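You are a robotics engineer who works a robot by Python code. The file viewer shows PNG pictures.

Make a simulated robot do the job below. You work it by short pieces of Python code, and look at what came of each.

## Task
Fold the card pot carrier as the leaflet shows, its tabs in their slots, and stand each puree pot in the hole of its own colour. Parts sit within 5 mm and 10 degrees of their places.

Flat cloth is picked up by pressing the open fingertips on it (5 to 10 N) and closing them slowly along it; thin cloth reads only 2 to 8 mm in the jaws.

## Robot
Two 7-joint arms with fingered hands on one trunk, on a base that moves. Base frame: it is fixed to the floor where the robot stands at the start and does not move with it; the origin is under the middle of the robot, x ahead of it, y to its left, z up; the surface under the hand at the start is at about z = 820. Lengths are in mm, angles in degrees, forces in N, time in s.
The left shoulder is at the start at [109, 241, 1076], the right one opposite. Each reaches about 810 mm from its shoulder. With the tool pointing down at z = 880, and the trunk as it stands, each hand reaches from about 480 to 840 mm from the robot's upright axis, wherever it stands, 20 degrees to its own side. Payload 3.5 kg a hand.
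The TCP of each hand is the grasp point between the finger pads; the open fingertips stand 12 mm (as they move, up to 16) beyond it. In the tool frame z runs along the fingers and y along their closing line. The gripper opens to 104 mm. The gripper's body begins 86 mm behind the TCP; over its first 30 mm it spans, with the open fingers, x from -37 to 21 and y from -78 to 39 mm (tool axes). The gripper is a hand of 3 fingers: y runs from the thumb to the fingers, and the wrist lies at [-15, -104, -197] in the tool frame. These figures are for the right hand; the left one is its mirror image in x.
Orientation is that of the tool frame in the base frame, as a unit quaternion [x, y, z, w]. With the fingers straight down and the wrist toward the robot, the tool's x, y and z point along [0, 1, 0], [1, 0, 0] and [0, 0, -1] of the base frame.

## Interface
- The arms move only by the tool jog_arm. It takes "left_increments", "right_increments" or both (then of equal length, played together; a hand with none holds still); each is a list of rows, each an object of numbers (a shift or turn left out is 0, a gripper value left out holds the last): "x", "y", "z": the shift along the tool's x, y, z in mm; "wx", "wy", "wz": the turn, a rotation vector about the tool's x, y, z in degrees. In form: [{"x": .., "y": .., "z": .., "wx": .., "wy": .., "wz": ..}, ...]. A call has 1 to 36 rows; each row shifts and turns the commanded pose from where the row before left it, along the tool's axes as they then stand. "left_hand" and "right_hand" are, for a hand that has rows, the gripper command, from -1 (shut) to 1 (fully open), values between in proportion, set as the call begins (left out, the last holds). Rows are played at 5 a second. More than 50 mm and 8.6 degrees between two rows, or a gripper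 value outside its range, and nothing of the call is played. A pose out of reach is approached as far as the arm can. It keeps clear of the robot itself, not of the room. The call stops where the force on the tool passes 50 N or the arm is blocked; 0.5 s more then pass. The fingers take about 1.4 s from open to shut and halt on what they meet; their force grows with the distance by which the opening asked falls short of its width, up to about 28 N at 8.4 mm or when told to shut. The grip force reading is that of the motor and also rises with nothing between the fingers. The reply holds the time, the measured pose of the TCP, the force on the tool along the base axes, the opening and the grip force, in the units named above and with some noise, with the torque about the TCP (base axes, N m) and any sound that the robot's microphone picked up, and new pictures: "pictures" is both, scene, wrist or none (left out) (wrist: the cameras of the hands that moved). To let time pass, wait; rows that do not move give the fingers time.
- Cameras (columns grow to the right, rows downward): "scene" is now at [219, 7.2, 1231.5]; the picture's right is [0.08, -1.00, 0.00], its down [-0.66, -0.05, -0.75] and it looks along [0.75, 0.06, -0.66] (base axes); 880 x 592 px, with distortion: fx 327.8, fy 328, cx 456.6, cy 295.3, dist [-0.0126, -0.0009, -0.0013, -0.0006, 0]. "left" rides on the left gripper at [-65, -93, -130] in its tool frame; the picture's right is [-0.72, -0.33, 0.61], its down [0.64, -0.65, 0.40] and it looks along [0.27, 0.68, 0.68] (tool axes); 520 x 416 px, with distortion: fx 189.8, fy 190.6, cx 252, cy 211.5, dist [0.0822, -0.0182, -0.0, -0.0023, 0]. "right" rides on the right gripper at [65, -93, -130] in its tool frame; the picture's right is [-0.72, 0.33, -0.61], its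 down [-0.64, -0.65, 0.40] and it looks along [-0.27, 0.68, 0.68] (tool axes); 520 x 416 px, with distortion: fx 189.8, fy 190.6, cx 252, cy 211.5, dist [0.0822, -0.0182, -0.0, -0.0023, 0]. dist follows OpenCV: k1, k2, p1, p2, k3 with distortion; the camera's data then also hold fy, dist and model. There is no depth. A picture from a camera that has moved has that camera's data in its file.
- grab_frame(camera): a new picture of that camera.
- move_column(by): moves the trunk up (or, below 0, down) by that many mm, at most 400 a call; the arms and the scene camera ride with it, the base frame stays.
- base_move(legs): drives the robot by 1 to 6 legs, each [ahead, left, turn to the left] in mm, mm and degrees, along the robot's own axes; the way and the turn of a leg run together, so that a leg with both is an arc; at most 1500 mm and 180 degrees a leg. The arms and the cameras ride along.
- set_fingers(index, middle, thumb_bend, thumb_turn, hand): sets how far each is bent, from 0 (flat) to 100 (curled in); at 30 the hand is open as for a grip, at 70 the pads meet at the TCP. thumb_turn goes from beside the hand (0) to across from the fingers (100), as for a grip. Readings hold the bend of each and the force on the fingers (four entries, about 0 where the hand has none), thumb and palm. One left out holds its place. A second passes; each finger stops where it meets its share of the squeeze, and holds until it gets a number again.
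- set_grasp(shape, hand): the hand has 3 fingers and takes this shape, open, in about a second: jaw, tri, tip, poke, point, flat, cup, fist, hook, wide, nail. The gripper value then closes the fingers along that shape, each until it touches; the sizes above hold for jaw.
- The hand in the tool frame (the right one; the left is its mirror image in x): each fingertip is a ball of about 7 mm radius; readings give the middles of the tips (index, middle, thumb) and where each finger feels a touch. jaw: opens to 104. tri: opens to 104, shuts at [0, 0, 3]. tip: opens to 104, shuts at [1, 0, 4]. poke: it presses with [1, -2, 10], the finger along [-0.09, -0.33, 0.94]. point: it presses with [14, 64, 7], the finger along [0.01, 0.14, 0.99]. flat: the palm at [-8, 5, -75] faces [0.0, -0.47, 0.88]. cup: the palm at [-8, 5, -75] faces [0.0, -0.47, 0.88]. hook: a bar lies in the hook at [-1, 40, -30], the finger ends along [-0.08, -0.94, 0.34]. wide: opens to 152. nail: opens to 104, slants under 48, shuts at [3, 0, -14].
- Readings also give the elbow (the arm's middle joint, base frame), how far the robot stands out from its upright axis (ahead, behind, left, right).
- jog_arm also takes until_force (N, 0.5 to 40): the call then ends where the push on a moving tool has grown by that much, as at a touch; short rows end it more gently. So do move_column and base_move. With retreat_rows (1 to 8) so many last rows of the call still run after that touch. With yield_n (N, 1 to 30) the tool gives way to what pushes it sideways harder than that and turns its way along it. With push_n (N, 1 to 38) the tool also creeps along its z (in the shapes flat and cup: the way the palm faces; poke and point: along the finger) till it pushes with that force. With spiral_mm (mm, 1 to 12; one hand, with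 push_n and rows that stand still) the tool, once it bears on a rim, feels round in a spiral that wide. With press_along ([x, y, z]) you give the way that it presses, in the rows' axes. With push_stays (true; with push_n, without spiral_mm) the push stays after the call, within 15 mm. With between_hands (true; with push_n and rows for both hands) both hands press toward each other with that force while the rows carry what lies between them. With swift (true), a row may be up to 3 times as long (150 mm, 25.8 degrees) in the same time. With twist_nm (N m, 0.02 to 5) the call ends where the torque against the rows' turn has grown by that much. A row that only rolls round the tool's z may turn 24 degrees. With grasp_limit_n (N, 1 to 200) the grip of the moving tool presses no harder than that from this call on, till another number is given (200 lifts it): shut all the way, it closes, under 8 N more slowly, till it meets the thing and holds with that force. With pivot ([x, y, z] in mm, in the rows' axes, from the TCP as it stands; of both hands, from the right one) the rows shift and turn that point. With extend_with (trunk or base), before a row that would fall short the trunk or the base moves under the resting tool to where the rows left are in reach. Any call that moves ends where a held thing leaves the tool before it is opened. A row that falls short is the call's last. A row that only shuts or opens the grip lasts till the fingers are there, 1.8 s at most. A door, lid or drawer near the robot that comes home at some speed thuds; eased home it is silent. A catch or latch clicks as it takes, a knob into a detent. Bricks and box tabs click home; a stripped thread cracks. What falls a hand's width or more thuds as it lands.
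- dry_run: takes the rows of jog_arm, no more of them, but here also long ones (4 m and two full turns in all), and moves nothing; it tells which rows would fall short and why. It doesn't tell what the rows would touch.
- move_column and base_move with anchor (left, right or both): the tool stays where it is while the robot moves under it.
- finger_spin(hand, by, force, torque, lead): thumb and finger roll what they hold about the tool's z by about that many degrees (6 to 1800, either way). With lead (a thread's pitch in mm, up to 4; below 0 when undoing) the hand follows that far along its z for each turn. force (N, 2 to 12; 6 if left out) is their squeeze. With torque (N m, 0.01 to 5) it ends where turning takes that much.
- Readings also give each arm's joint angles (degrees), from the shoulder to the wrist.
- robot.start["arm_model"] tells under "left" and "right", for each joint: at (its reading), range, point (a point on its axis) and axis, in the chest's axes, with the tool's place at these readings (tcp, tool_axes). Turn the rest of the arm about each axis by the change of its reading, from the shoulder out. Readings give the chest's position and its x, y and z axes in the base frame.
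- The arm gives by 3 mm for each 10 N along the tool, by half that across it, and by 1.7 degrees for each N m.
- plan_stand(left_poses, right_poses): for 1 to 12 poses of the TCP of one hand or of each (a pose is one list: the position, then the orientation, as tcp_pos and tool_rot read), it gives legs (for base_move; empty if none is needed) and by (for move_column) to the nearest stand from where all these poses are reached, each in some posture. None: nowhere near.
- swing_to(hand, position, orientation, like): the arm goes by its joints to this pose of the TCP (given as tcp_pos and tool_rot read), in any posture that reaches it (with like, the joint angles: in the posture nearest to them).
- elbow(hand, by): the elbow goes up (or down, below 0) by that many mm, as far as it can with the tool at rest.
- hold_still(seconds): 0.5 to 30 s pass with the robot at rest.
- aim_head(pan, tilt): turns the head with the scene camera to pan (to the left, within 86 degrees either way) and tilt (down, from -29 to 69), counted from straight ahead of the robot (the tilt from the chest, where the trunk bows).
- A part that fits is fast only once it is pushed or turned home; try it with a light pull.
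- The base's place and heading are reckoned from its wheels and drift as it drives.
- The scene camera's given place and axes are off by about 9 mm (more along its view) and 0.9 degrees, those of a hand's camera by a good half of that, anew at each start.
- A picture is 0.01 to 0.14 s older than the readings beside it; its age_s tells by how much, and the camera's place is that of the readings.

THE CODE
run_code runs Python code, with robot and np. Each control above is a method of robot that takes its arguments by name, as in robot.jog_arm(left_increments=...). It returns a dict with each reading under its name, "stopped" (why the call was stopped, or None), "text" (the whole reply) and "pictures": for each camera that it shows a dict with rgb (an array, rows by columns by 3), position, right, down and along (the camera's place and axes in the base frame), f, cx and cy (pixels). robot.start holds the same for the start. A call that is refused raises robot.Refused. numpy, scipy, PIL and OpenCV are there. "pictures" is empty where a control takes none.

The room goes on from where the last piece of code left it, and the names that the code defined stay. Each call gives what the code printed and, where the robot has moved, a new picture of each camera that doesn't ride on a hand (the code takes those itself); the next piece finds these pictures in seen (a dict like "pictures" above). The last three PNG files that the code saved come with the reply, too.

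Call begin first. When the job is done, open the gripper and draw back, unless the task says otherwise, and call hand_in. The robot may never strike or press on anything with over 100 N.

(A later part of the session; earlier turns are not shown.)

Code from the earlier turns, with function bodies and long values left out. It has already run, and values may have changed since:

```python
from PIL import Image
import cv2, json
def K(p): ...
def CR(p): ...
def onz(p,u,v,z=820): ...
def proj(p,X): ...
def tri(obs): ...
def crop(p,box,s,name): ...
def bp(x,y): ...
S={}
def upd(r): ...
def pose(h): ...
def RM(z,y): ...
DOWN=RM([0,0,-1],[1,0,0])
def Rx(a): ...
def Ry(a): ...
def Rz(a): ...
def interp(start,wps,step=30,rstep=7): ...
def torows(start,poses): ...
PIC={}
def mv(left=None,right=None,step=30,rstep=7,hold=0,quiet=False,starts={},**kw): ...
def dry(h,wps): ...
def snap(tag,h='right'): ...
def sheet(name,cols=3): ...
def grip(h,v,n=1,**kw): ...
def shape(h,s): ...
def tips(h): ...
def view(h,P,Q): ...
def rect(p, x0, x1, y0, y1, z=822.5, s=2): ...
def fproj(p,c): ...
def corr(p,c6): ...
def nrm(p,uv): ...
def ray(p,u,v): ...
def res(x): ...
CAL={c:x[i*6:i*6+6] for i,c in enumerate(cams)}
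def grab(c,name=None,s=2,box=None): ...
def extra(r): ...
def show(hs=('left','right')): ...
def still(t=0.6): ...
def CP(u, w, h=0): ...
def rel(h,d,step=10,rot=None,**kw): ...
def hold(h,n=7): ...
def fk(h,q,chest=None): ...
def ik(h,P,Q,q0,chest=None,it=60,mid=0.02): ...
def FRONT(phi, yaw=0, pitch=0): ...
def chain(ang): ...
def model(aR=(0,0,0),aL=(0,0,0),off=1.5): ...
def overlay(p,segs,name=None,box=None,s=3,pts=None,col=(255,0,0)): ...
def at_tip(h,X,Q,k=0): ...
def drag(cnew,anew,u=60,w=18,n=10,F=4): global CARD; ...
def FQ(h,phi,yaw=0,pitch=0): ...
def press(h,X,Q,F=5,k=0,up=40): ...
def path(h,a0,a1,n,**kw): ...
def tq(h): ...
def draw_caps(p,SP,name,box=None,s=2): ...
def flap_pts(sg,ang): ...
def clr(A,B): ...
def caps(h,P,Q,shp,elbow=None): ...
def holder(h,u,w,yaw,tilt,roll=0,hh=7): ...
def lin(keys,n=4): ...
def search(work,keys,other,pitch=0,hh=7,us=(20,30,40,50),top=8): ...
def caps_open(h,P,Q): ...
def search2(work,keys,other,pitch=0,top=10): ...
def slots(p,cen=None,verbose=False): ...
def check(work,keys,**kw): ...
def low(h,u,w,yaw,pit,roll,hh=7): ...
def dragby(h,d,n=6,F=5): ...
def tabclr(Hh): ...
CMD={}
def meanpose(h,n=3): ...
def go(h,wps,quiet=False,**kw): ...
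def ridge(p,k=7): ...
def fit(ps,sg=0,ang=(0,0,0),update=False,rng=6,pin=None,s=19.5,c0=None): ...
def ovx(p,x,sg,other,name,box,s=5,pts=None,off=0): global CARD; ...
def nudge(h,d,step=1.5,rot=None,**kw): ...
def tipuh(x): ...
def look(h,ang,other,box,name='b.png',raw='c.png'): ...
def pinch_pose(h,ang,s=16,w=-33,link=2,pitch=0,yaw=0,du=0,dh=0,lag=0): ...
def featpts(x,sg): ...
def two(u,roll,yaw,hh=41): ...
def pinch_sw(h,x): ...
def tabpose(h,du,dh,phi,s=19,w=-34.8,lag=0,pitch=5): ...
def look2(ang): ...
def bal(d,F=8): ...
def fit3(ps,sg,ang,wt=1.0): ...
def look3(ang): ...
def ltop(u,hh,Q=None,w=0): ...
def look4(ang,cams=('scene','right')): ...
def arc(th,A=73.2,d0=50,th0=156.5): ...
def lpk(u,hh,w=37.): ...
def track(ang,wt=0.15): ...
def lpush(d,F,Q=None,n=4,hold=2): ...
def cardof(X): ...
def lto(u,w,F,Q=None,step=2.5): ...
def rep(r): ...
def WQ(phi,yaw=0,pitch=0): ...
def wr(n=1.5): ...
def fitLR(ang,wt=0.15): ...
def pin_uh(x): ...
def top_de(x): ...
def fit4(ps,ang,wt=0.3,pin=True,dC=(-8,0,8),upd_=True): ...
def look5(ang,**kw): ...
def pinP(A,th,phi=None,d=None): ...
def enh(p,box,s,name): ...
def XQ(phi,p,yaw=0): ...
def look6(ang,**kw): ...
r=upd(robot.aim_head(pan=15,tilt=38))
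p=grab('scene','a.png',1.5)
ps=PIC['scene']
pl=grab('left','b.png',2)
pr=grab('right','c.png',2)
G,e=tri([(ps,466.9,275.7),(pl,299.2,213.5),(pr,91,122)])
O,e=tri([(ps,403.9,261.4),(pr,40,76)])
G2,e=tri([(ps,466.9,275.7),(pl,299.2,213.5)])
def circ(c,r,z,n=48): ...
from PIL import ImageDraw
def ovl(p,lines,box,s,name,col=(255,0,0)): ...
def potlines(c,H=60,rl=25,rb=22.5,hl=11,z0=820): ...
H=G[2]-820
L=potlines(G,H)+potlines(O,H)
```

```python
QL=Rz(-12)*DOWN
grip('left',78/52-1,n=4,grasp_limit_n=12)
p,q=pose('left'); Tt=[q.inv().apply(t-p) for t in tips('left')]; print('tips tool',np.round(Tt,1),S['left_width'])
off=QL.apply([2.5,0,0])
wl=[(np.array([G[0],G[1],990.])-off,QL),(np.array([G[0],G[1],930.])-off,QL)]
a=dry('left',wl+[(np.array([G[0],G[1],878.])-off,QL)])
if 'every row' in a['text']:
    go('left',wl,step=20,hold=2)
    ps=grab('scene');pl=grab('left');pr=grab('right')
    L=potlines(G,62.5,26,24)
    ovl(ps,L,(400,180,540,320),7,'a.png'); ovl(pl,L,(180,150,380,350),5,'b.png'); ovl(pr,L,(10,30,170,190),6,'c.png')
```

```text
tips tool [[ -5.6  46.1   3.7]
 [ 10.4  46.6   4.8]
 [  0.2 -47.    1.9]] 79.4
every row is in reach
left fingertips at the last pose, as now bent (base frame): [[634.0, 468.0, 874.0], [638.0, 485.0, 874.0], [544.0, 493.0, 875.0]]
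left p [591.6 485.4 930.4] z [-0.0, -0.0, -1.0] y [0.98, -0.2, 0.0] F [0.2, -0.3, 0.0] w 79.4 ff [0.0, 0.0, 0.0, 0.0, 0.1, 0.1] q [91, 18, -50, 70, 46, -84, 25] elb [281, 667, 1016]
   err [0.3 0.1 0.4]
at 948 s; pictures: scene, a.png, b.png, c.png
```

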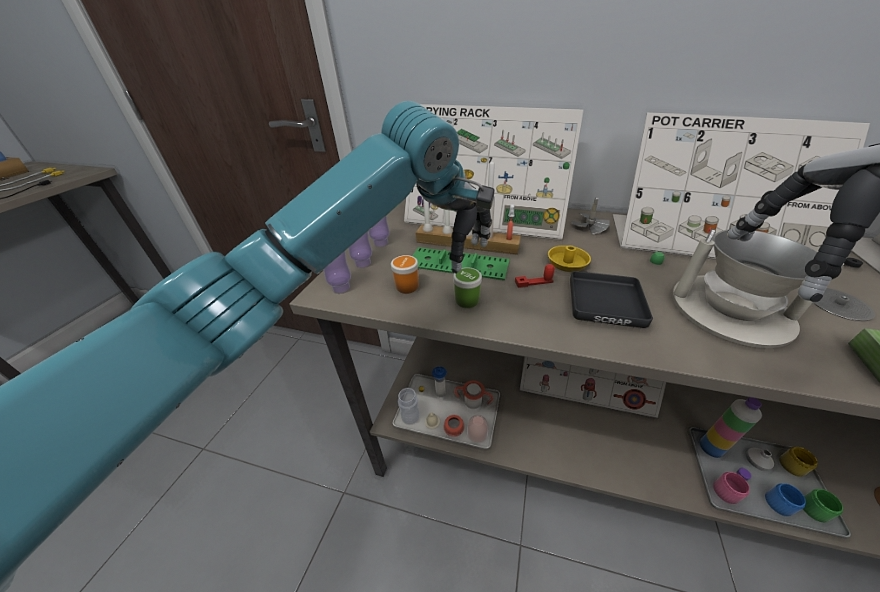

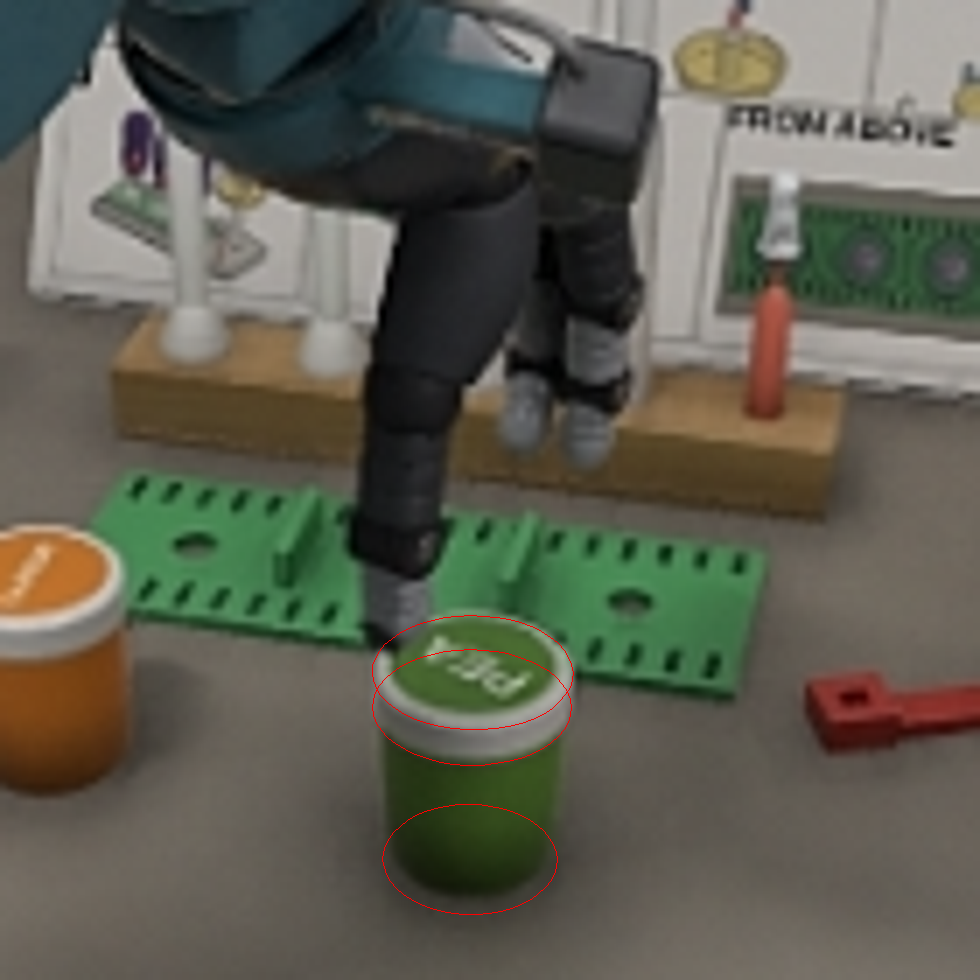

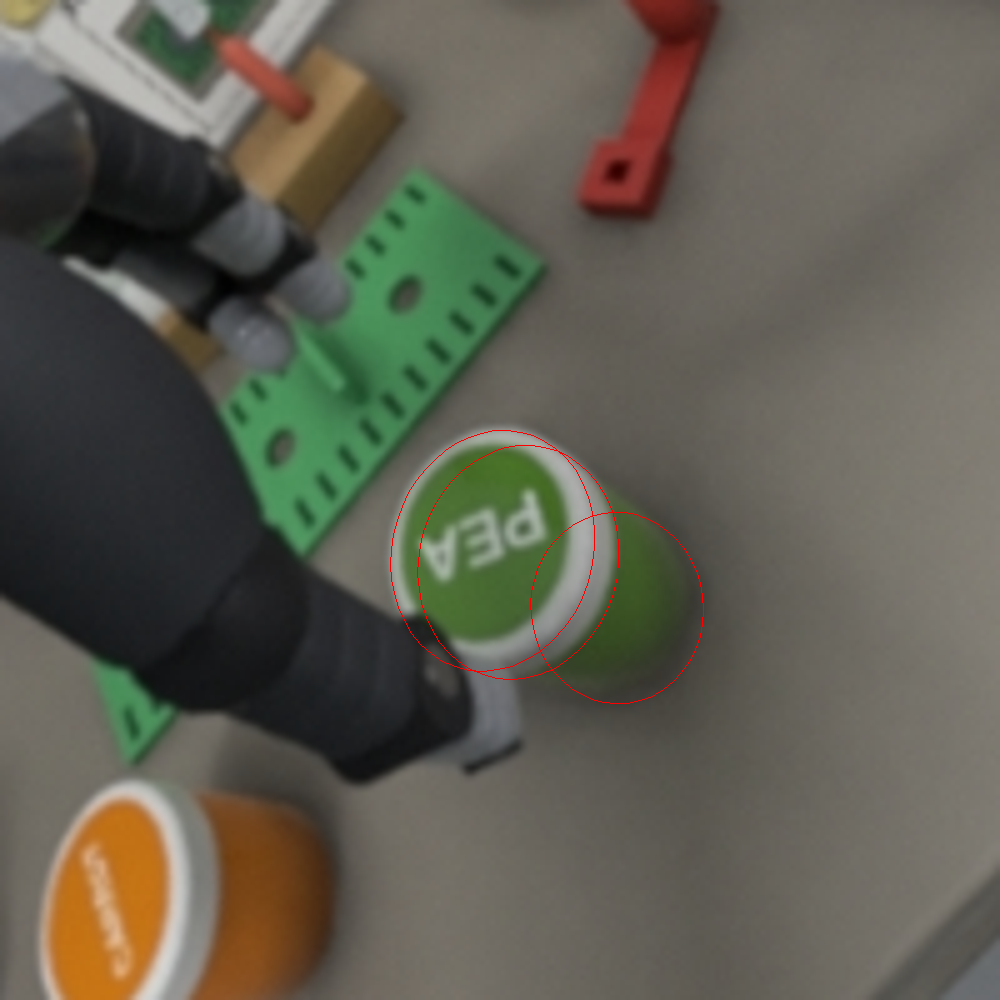

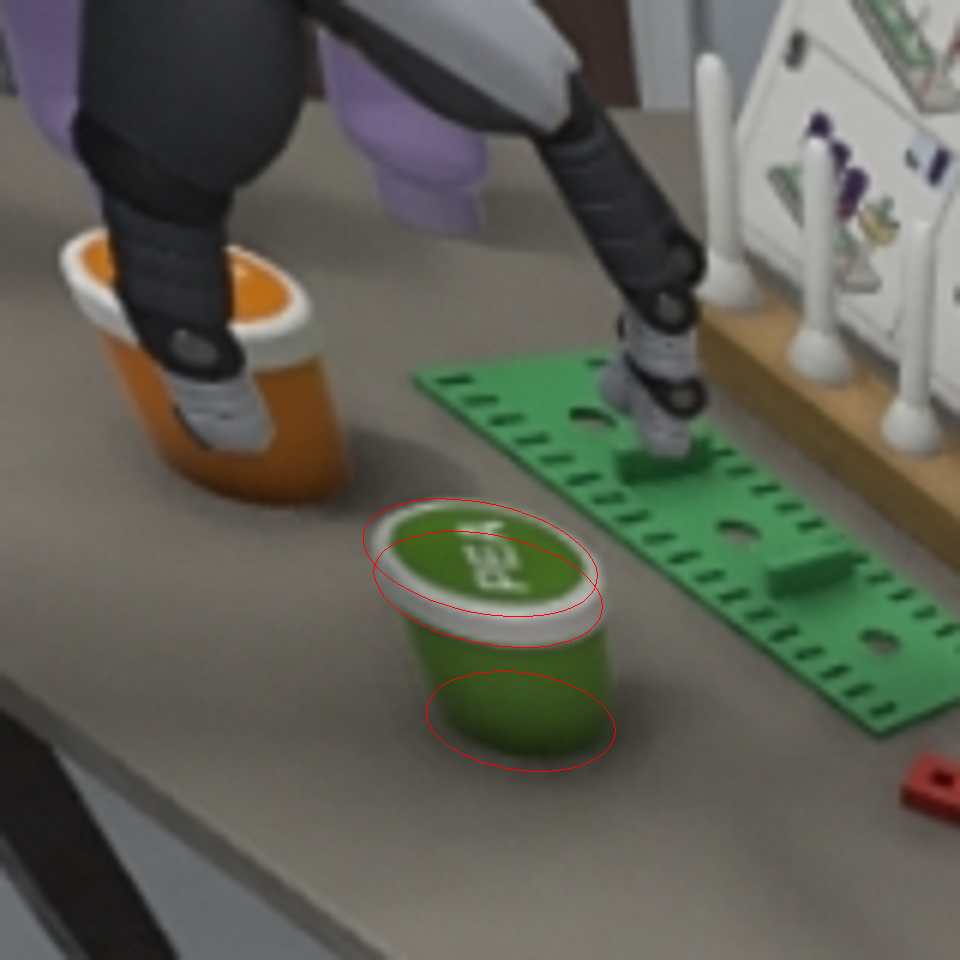

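```python
r=go('left',[(np.array([G[0],G[1],879.5])-off,QL)],step=5,until_force=3,hold=2)
print(r['stopped'],tips('left'))
if not r['stopped']:
    grip('left',60/52-1,n=3)
    print(tips('left'),S['left_finger forces'])
    r=still(0.8); F0=np.array(r['left_mean force'])
    ps=grab('scene');pl=grab('left');pr=grab('right')
    L=potlines(G,62.5,26,24)
    ovl(ps,L,(400,200,540,320),7,'a.png'); ovl(pl,L,(180,150,380,350),5,'b.png'); ovl(pr,L,(10,30,170,190),6,'c.png')
```

```text
left p [591.  485.1 879.6] z [-0.0, -0.0, -1.0] y [0.98, -0.2, 0.0] F [-0.8, 0.5, 0.3] w 79.4 ff [0.1, 0.0, 0.1, 0.1, 0.1, 0.0] q [86, 19, -52, 72, 44, -78, 27] elb [275, 673, 991]
   err [-0.3 -0.2  0.1]
None [[635.  470.2 875.9]
 [638.7 485.8 874.8]
 [545.  494.9 877.7]]
[[626.2 471.7 875.7]
 [629.3 488.3 876. ]
 [553.9 492.6 876.5]] [0.0, 0.0, 0.0, 0.0, 0.1, 0.0]
meanF L [0.11, 0.58, 0.04] R [0.08, -0.07, -0.14] touch None None
at 953 s; pictures: scene, a.png, b.png, c.png
```

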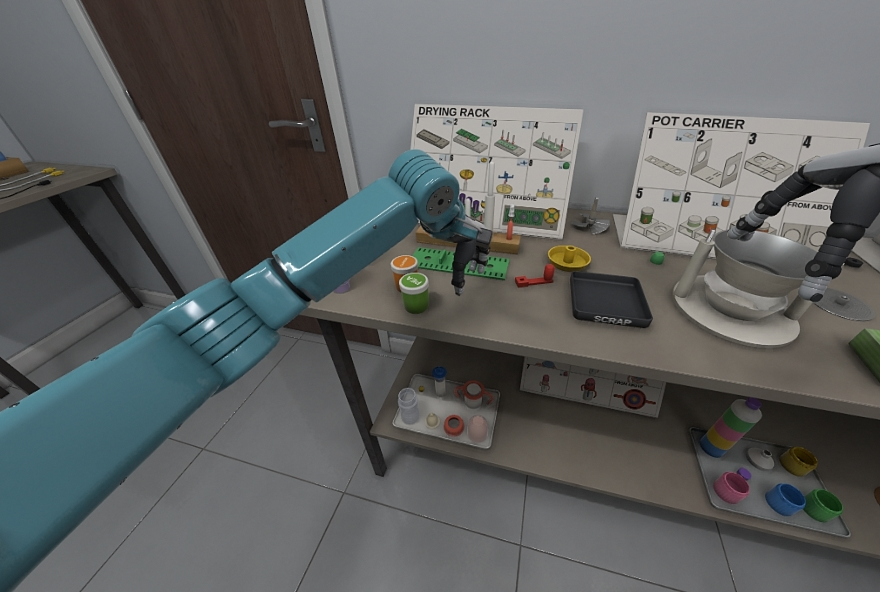

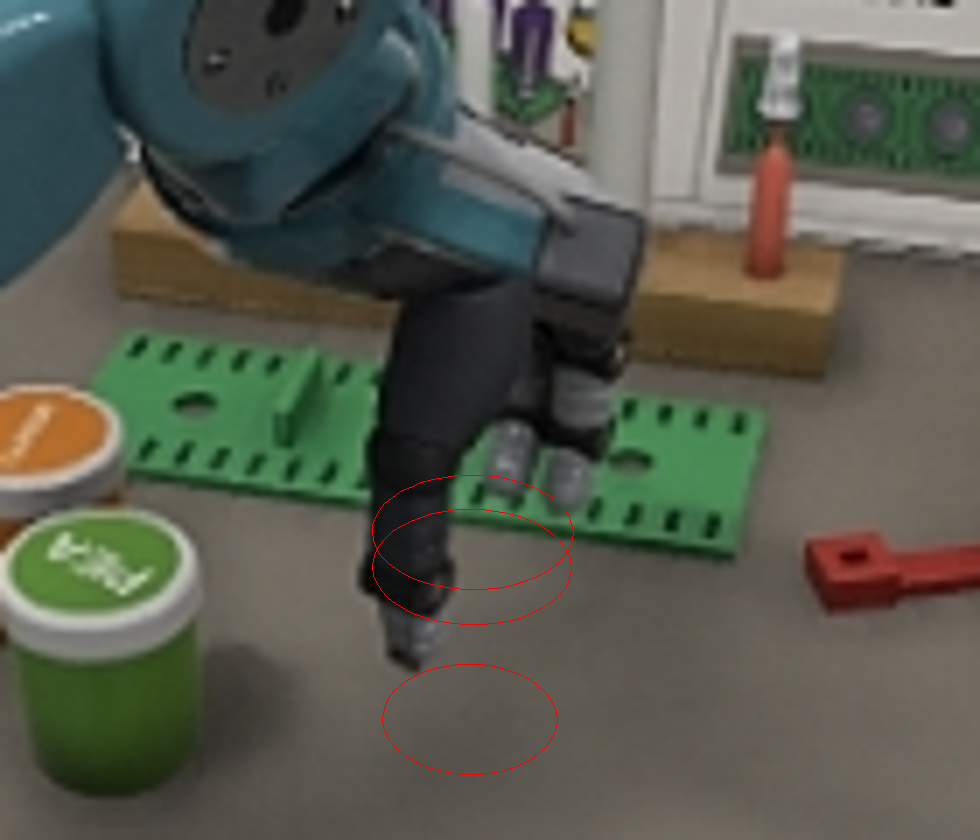

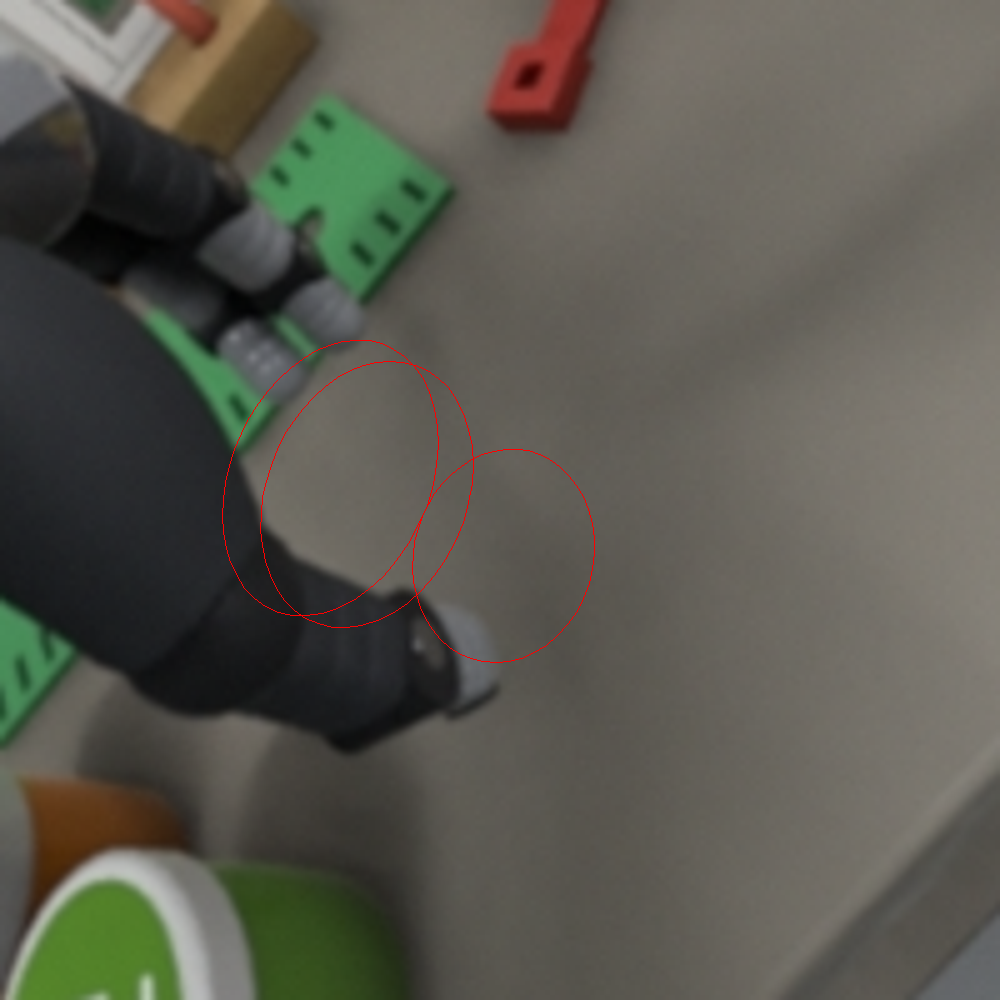

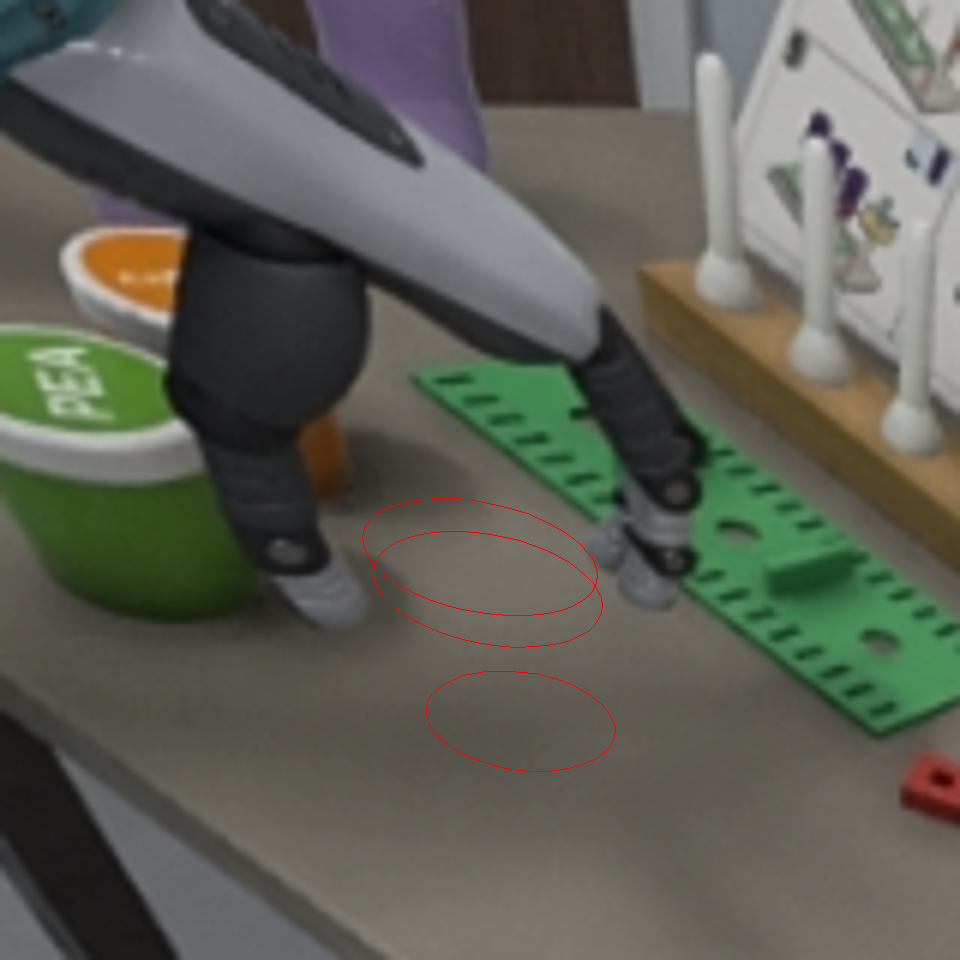

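```python
print(S['text'][:1500])
nudge('left',[0,0,70],step=15,hold=1)
grip('left',78/52-1,n=3)
ps=grab('scene');pl=grab('left');pr=grab('right')
crop(ps,(360,230,500,340),7,'a.png'); crop(pl,(0,0,520,416),2,'b.png'); crop(pr,(0,30,160,190),6,'c.png')
```

```text
time_s: 952.8
left_tcp_pos: [591.0, 485.1, 879.8]
left_tool_rot: [0.776, 0.631, -0.001, 0.001]
left_force: [0.4, 0.0, 0.6]
left_mean force: [0.11, 0.58, 0.04]
left_wrist_torque: [-0.01, -0.01, 0.01]
left_width: 59.9
left_finger_force: 0.0
left_shape: jaw
left_bend: [47.0, 47.0, 47.0, 100.0]
left_finger forces: [0.1, 0.1, 0.0, 0.1, 0.1, 0.0]
left_fingertips: [[-5.8, 37.2, 4.1], [11.0, 36.8, 3.8], [-0.1, -37.9, 3.3]]
left_joint angles: [85.6, 19.4, -52.5, 71.7, 44.1, -78.5, 27.2]
left_elbow: [275.1, 673.4, 990.8]
right_tcp_pos: [490.0, 133.8, 1039.2]
right_tool_rot: [0.638, 0.759, 0.086, -0.099]
right_force: [-0.1, -0.3, 0.3]
right_mean force: [0.08, -0.07, -0.14]
right_wrist_torque: [-0.02, 0.02, 0.01]
right_width: 100.7
right_finger_force: 0.1
right_shape: jaw
right_bend: [33.0, 30.0, 32.0, 97.0]
right_finger forces: [0.0, 0.1, 0.0, 0.0, 0.0, 0.1]
right_fingertips: [[5.1, 53.8, 4.0], [-10.9, 59.4, 4.0], [0.2, -59.9, 2.3]]
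right_joint angles: [87.8, 37.1, -29.9, 94.6, 65.2, -100.0, 33.4]
right_elbow: [238.5, -57.8, 1019.5]
trunk travel left (down, up): [-167.0, 587.0]
robot x, y, heading: [-119.7, 354.2, 0.1]
stands out: [781.0, 240.0, 397.0, 487.0]
chest position: [-25.6, 353.2, 1073.3]
chest axes: [[0.9662, 0.0021, -0.2577], [-0.0022, 1.0, 0.0], [0.2577, 0.0006, 0.9662]]
head pan, tilt: [15.1, 38.0]
left p [590.8 485.2 946.6] z [-0.0, -0.0, -1.0] y [0.98, -0.2, -0.0] F [0.0, -0.2, 0.1] w 59.9 ff [0.1, 0.1, 0.1, 0.0, 0.1, 0.0] q [93, 18, -50, 69, 47, -85, 25] elb [285, 662, 1026]
   err [-0.5 -0.1 -2.9]
at 956 s; pictures: scene, a.png, b.png, c.png
```

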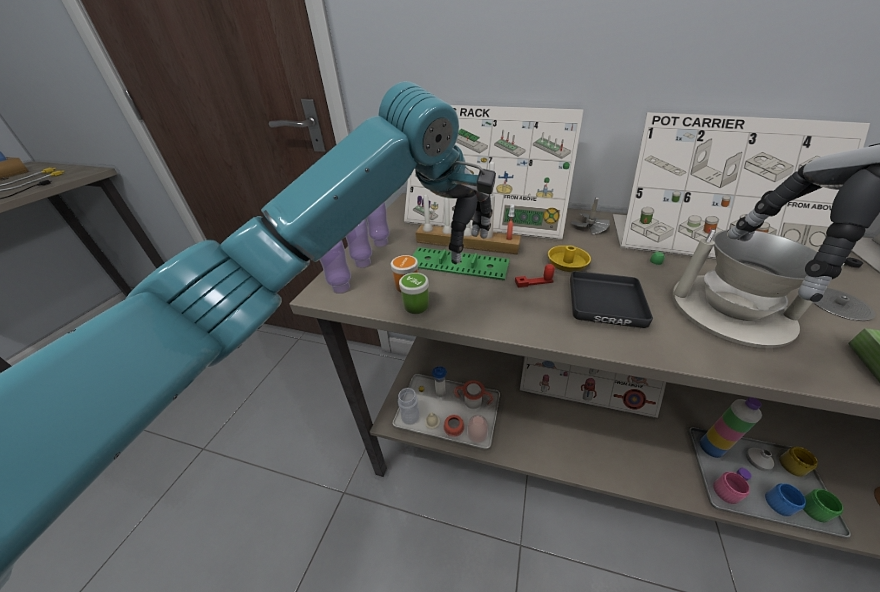

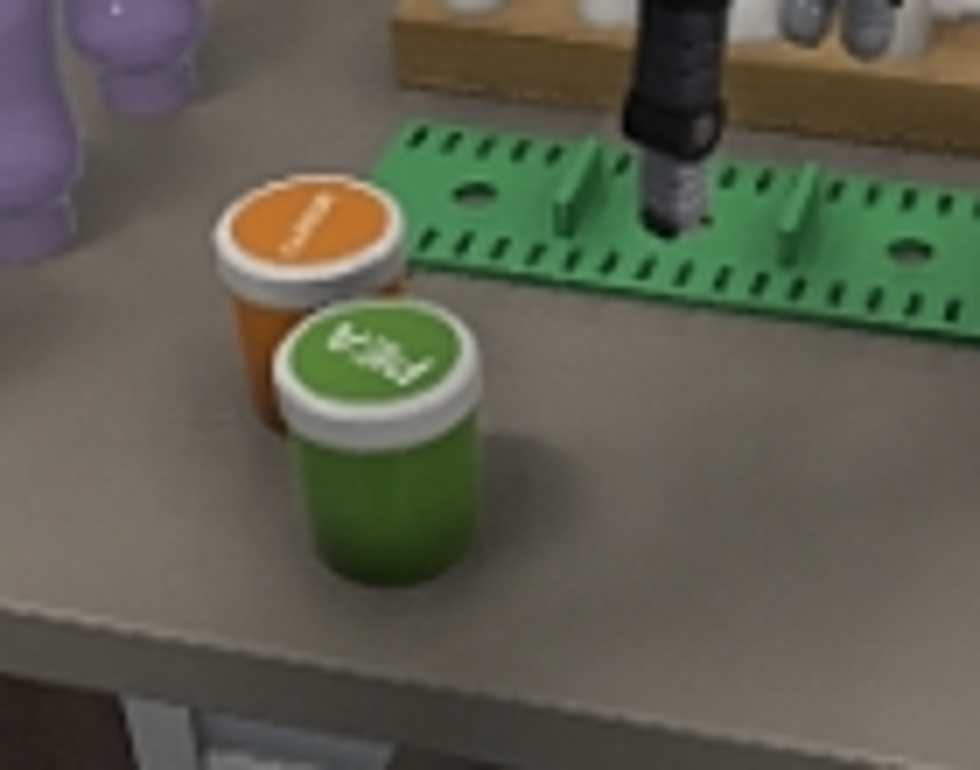

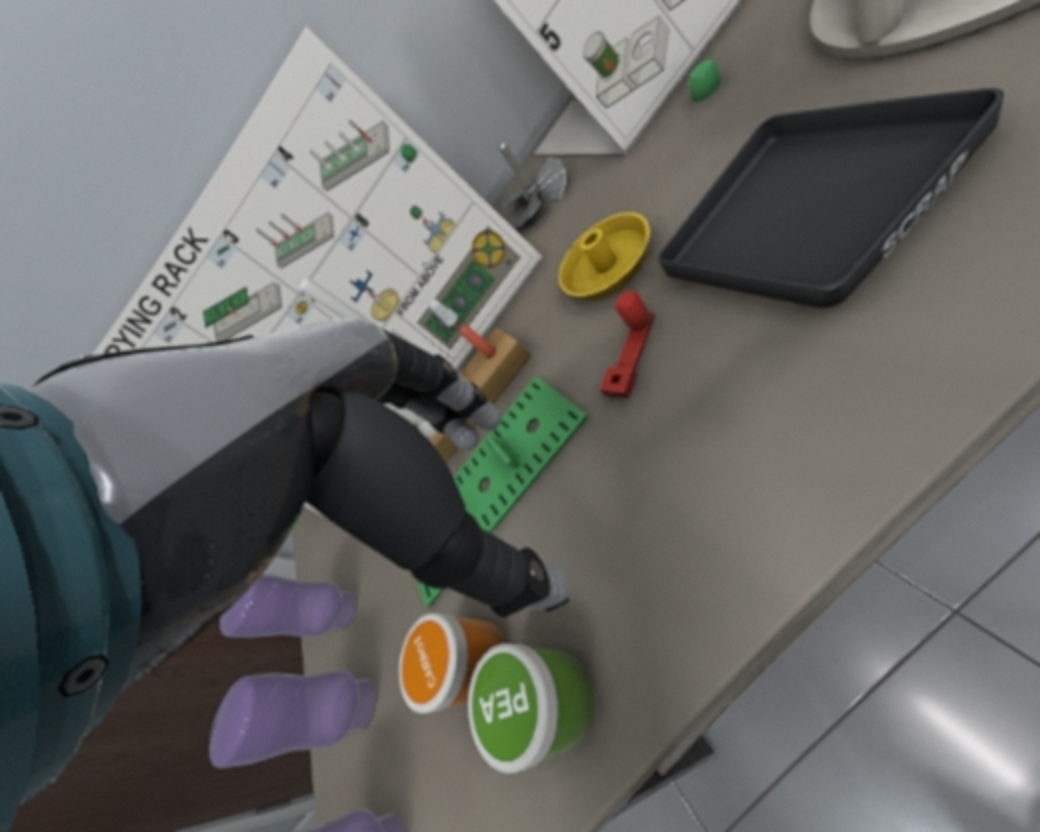

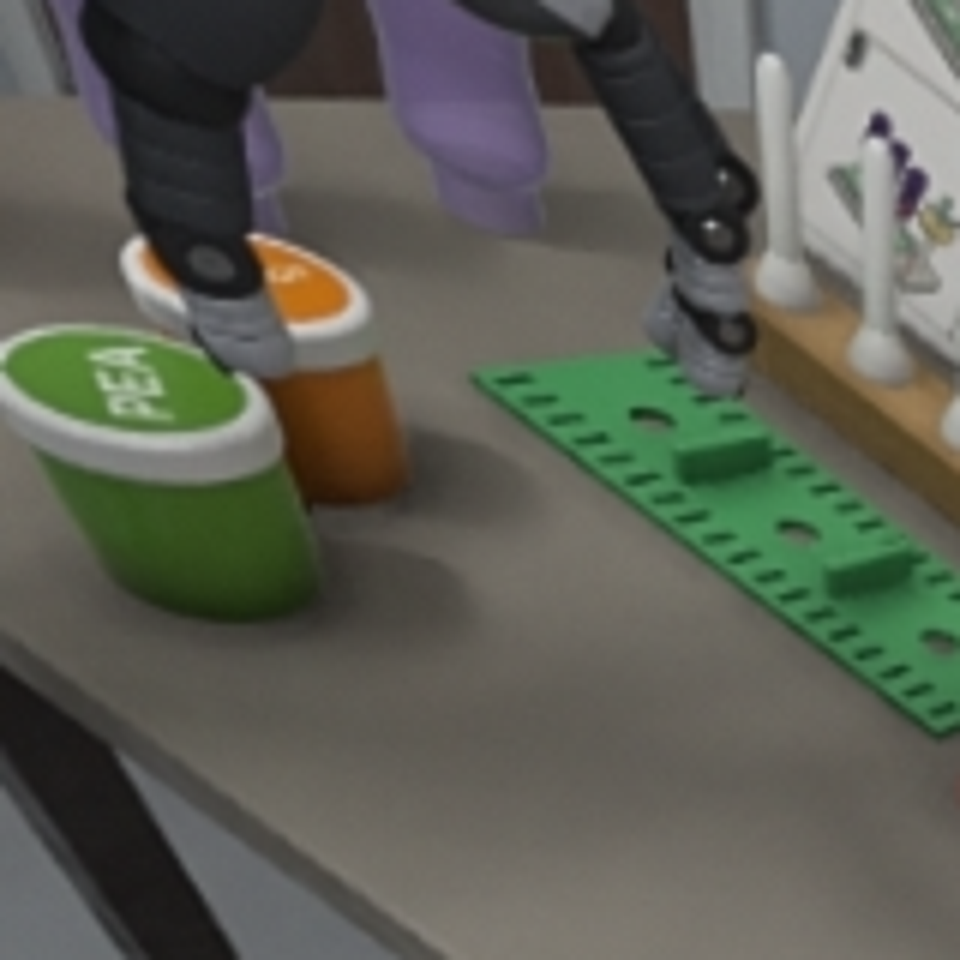

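```python
from scipy.optimize import least_squares
from scipy import ndimage as ndi
def label_edge(p,X,col,rl=21.5):
    """boundary pixels of the coloured label around the projected guess X"""
    rgb=p['rgb'].astype(float); up=4
    uv=proj(p,circ(X,34,X[2])); u0,v0=np.floor(uv.min(0)).astype(int); u1,v1=np.ceil(uv.max(0)).astype(int)
    u0=max(u0,0);v0=max(v0,0);u1=min(u1,rgb.shape[1]-1);v1=min(v1,rgb.shape[0]-1)
    sub=cv2.resize(rgb[v0:v1+1,u0:u1+1],None,fx=up,fy=up,interpolation=cv2.INTER_CUBIC)
    s=(sub[...,1]-sub[...,2]) if col=='g' else (sub[...,0]-sub[...,2])
    if col=='g': s=np.where(sub[...,1]>sub[...,0],s,0)
    else: s=np.where(sub[...,0]>sub[...,1]*1.1,s,0)
    inner=((proj(p,circ(X,12,X[2]))+0.5-[u0,v0])*up).astype(np.int32)
    m0=np.zeros(s.shape,np.uint8);cv2.fillPoly(m0,[inner],1)
    lvl=np.percentile(s[m0>0],80); m=s>0.58*lvl
    m=ndi.binary_opening(m,iterations=1)
    lab,n=ndi.label(m); k=np.bincount(lab[(m0>0)&(lab>0)]).argmax(); m=ndi.binary_fill_holes(lab==k)
    c=max(cv2.findContours(m.astype(np.uint8),cv2.RETR_EXTERNAL,cv2.CHAIN_APPROX_NONE)[0],key=len)[:,0]
    return (c+0.5)/up-0.5+[u0,v0]
def lidfit(p,X,col):
    X=np.array(X,float)
    for it in range(2):
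        e=label_edge(p,X,col)[::3]; P=np.array([onz(p,u,v,X[2]) for u,v in e])[:,:2]
        f=least_squares(lambda a:np.linalg.norm(P-a[:2],axis=1)-a[2],[X[0],X[1],21.5],loss='cauchy',f_scale=0.4)
        X[:2]=f.x[:2]
    return X,f.x[2],np.mean(np.abs(f.fun)<0.7)
g0=onz(ps,360+378/7-.5,230+352/7-.5,882.5); print(g0)
for nm,p in (('s',ps),('l',pl),('r',pr)):
    for c0,col in ((g0,'g'),(np.array([603.6,615.4,882.5]),'o')):
        try: print(nm,col,lidfit(p,c0,col))
        except Exception as e: print(nm,col,e)
print('edge',onz(ps,360+0/7,230+600/7,820),onz(ps,360+880/7,230+745/7,820))
```

```text
[553.7 576.4 882.5]
s g (array([553.5, 577.4, 882.5]), np.float64(21.088164955539792), np.float64(0.8783783783783784))
s o (array([606.5, 617.4, 882.5]), np.float64(20.573809272105443), np.float64(0.9545454545454546))
l g (array([552.4, 577. , 882.5]), np.float64(21.025311427759664), np.float64(1.0))
l o (array([605.3, 617.1, 882.5]), np.float64(20.593331780876355), np.float64(1.0))
r g (array([552.8, 576.6, 882.5]), np.float64(20.533668085148125), np.float64(0.9017857142857143))
r o (array([605.9, 616.1, 882.5]), np.float64(21.07944171984042), np.float64(0.6785714285714286))
edge [502.3 667.7 820. ] [510.3 433.6 820. ]
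at 956 s; pictures: none, as the robot has not moved
```

```python
G=np.array([552.8,577.,882.5]); O=np.array([606,617.,882.5])
QL=Rz(-35)*DOWN; off=QL.apply([2.5,0,0])
wl=[(np.array([G[0],G[1],950.])-off,QL),(np.array([G[0],G[1],915.])-off,QL)]
a=dry('left',wl+[(np.array([G[0],G[1],878.])-off,QL)])
if 'every row' in a['text']:
    go('left',wl,step=15,hold=2)
    ps=grab('scene');pl=grab('left')
    g1=lidfit(pl,G,'g'); print(g1, lidfit(ps,G,'g'))
    if np.linalg.norm(g1[0]-G)<4:
        r=go('left',[(np.array([G[0],G[1],879.5])-off,QL)],step=5,until_force=3,hold=2)
        ps=grab('scene');pl=grab('left');pr=grab('right')
        print(lidfit(pl,G,'g'), lidfit(ps,G,'g'))
    L=potlines(G,62.5,26,24)
    ovl(ps,L,(350,220,490,340),7,'a.png'); ovl(pl,L,(180,150,380,350),5,'b.png'); ovl(pr,L,(0,30,160,190),6,'c.png')
    print(tips('left'))
```

```text
every row is in reach
left fingertips at the last pose, as now bent (base frame): [[586.0, 542.0, 877.0], [595.0, 556.0, 877.0], [513.0, 601.0, 878.0]]
left p [548.4 572.2 914.3] z [0.01, -0.0, -1.0] y [0.82, -0.57, 0.01] F [-0.6, 0.0, 0.1] w 77.8 ff [0.1, 0.0, 0.0, 0.1, 0.0, 0.0] q [82, 34, -41, 79, 65, -82, -5] elb [242, 745, 988]
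   err [-3.  -2.8 -0.7]
(array([551.8, 576.1, 882.5]), np.float64(20.980048823775032), np.float64(0.8928571428571429)) (array([553. , 576.5, 882.5]), np.float64(21.07848443571123), np.float64(0.8648648648648649))
left p [551.9 573.2 879.8] z [0.0, -0.0, -1.0] y [0.82, -0.57, 0.0] F [0.2, -0.4, -0.2] w 77.8 ff [0.0, 0.0, 0.1, 0.1, 0.1, 0.1] q [79, 35, -43, 79, 65, -77, -6] elb [235, 750, 976]
   err [ 0.5 -1.8  0.3]
(array([552.2, 575.4, 882.5]), np.float64(21.224402464124772), np.float64(0.4851063829787234)) (array([553.1, 576.5, 882.5]), np.float64(21.119658492589153), np.float64(0.9324324324324325))
[[586.4 541.5 876.6]
 [595.3 556.2 876. ]
 [513.3 599.5 876.5]]
at 961 s; pictures: scene, a.png, b.png, c.png
```

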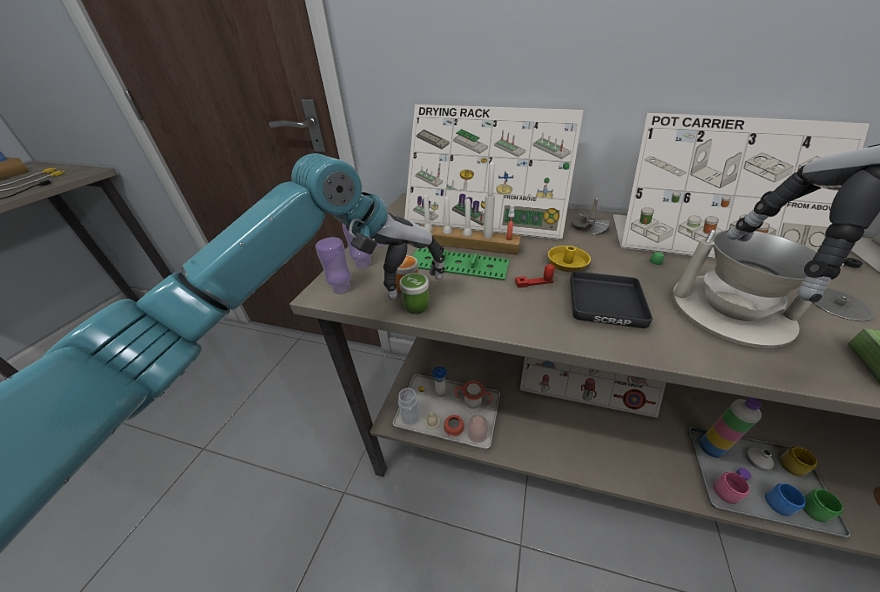

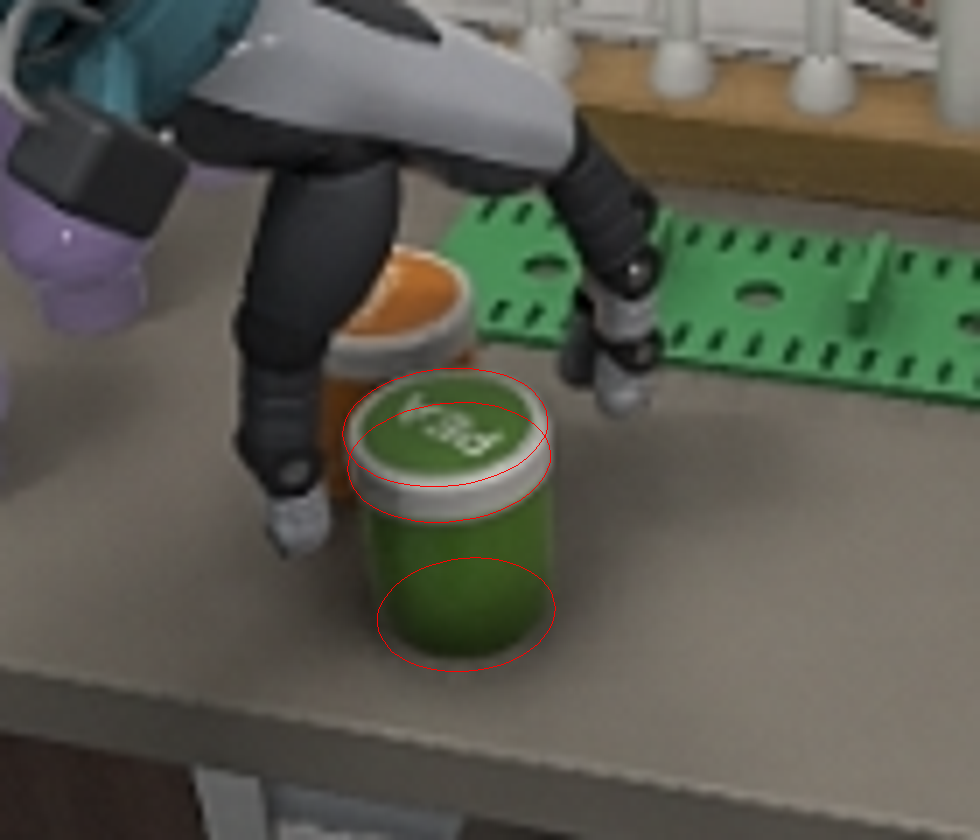

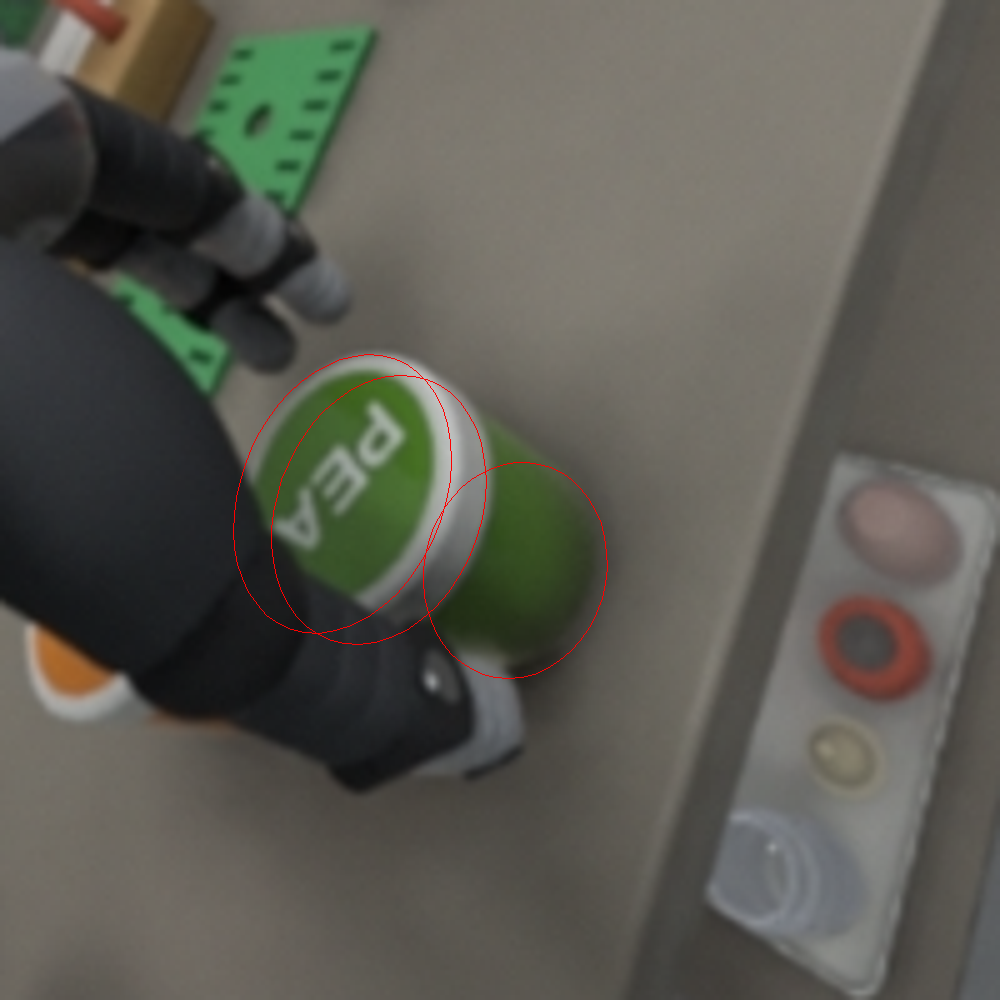

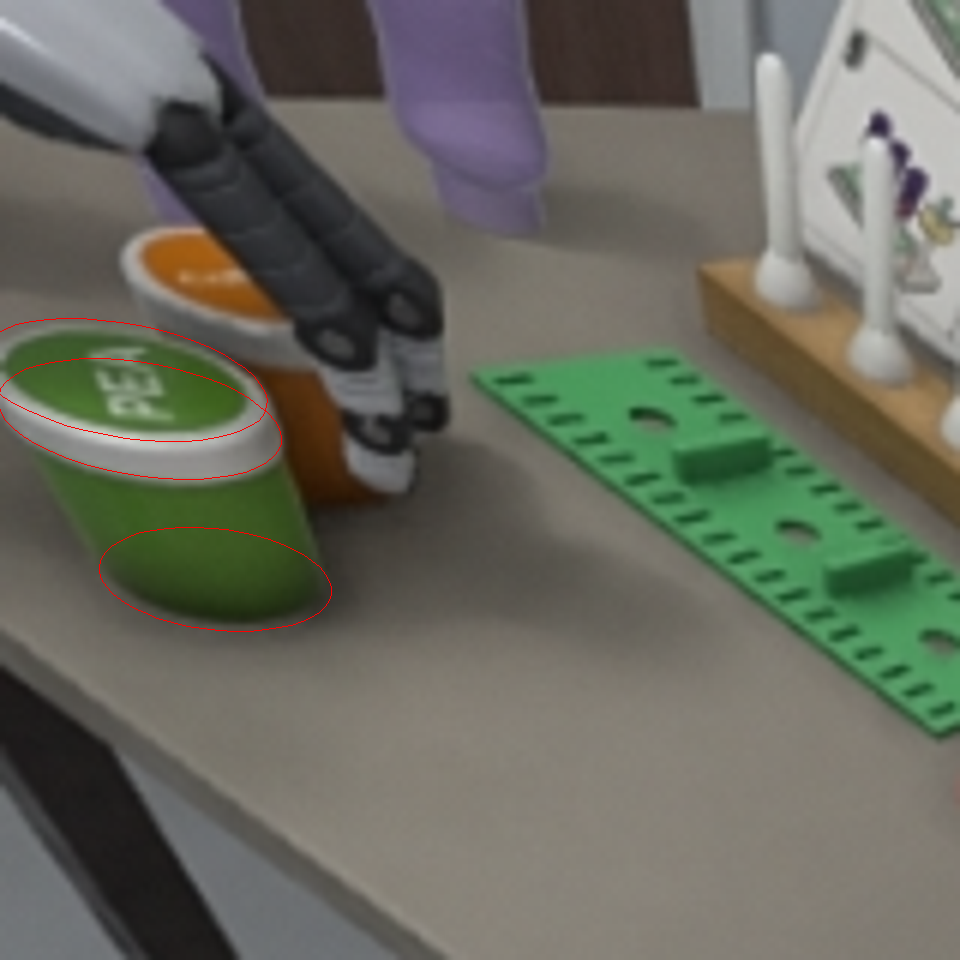

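```python
nudge('left',[-0.5,1.0,0],hold=1,quiet=True)
grip('left',58/52-1,n=2)
grip('left',-1,n=5,grasp_limit_n=12)
r=still(0.8); show('left'); print(tips('left'),S['left_finger_force'])
ps=grab('scene');pl=grab('left')
gA=lidfit(pl,G,'g'),lidfit(ps,G,'g'); print(gA)
pA,qA=meanpose('left'); print('pot in tool',qA.inv().apply(gA[0][0]-pA),qA.inv().apply(gA[1][0]-pA))
if 40<S['left_width']<56:
    nudge('left',[0,0,10],step=2.5,hold=2); still(0.8)
    ps=grab('scene');pl=grab('left');pr=grab('right')
    p,q=pose('left'); Gn=p+q.apply(qA.inv().apply(gA[0][0]-pA))
    L=potlines(Gn,62.5,26,24,z0=Gn[2]-62.5)
    ovl(ps,L,(350,220,490,340),7,'a.png'); ovl(pl,L,(180,150,380,350),5,'b.png'); ovl(pr,L,(0,30,160,190),6,'c.png')
```

```text
meanF L [0.01, -0.07, 0.08] R [0.17, -0.06, -0.07] touch [[-4.0, 25.2, 4.4], [8.8, 24.6, 3.7], [-0.7, -25.4, 3.8]] None
left p [550.  575.5 879.1] z [0.01, -0.0, -1.0] y [0.82, -0.57, 0.01] F [-1.0, 0.0, -1.0] w 44.5 ff [7.1, 5.2, 0.0, 0.0, 11.7, 0.0] q [79, 35, -43, 79, 65, -77, -6] elb [234, 750, 973]
[[570.3 554.2 875. ]
 [580.2 566.9 875. ]
 [525.3 593.  876.1]] 11.9
((array([552.2, 576. , 882.5]), np.float64(20.96020828041954), np.float64(0.6666666666666666)), (array([552.9, 576.5, 882.5]), np.float64(20.99242372255166), np.float64(0.9054054054054054)))
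pot in tool [ 1.6  1.5 -3.4] [ 2.5  1.8 -3.4]
left p [549.  574.9 888.4] z [0.01, -0.0, -1.0] y [0.82, -0.57, 0.01] F [0.0, -0.1, -0.2] w 44.5 ff [6.9, 5.0, 0.0, 0.0, 11.5, 0.0] q [80, 35, -43, 80, 65, -78, -5] elb [237, 749, 980]
   err [-1.9 -1.1 -1.1]
meanF L [-0.12, 0.24, -1.02] R [-0.06, 0.37, 0.11] touch [[-4.3, 24.9, 4.1], [9.6, 25.4, 4.1], [-0.9, -24.8, 3.7]] None
at 968 s; pictures: scene, a.png, b.png, c.png
```

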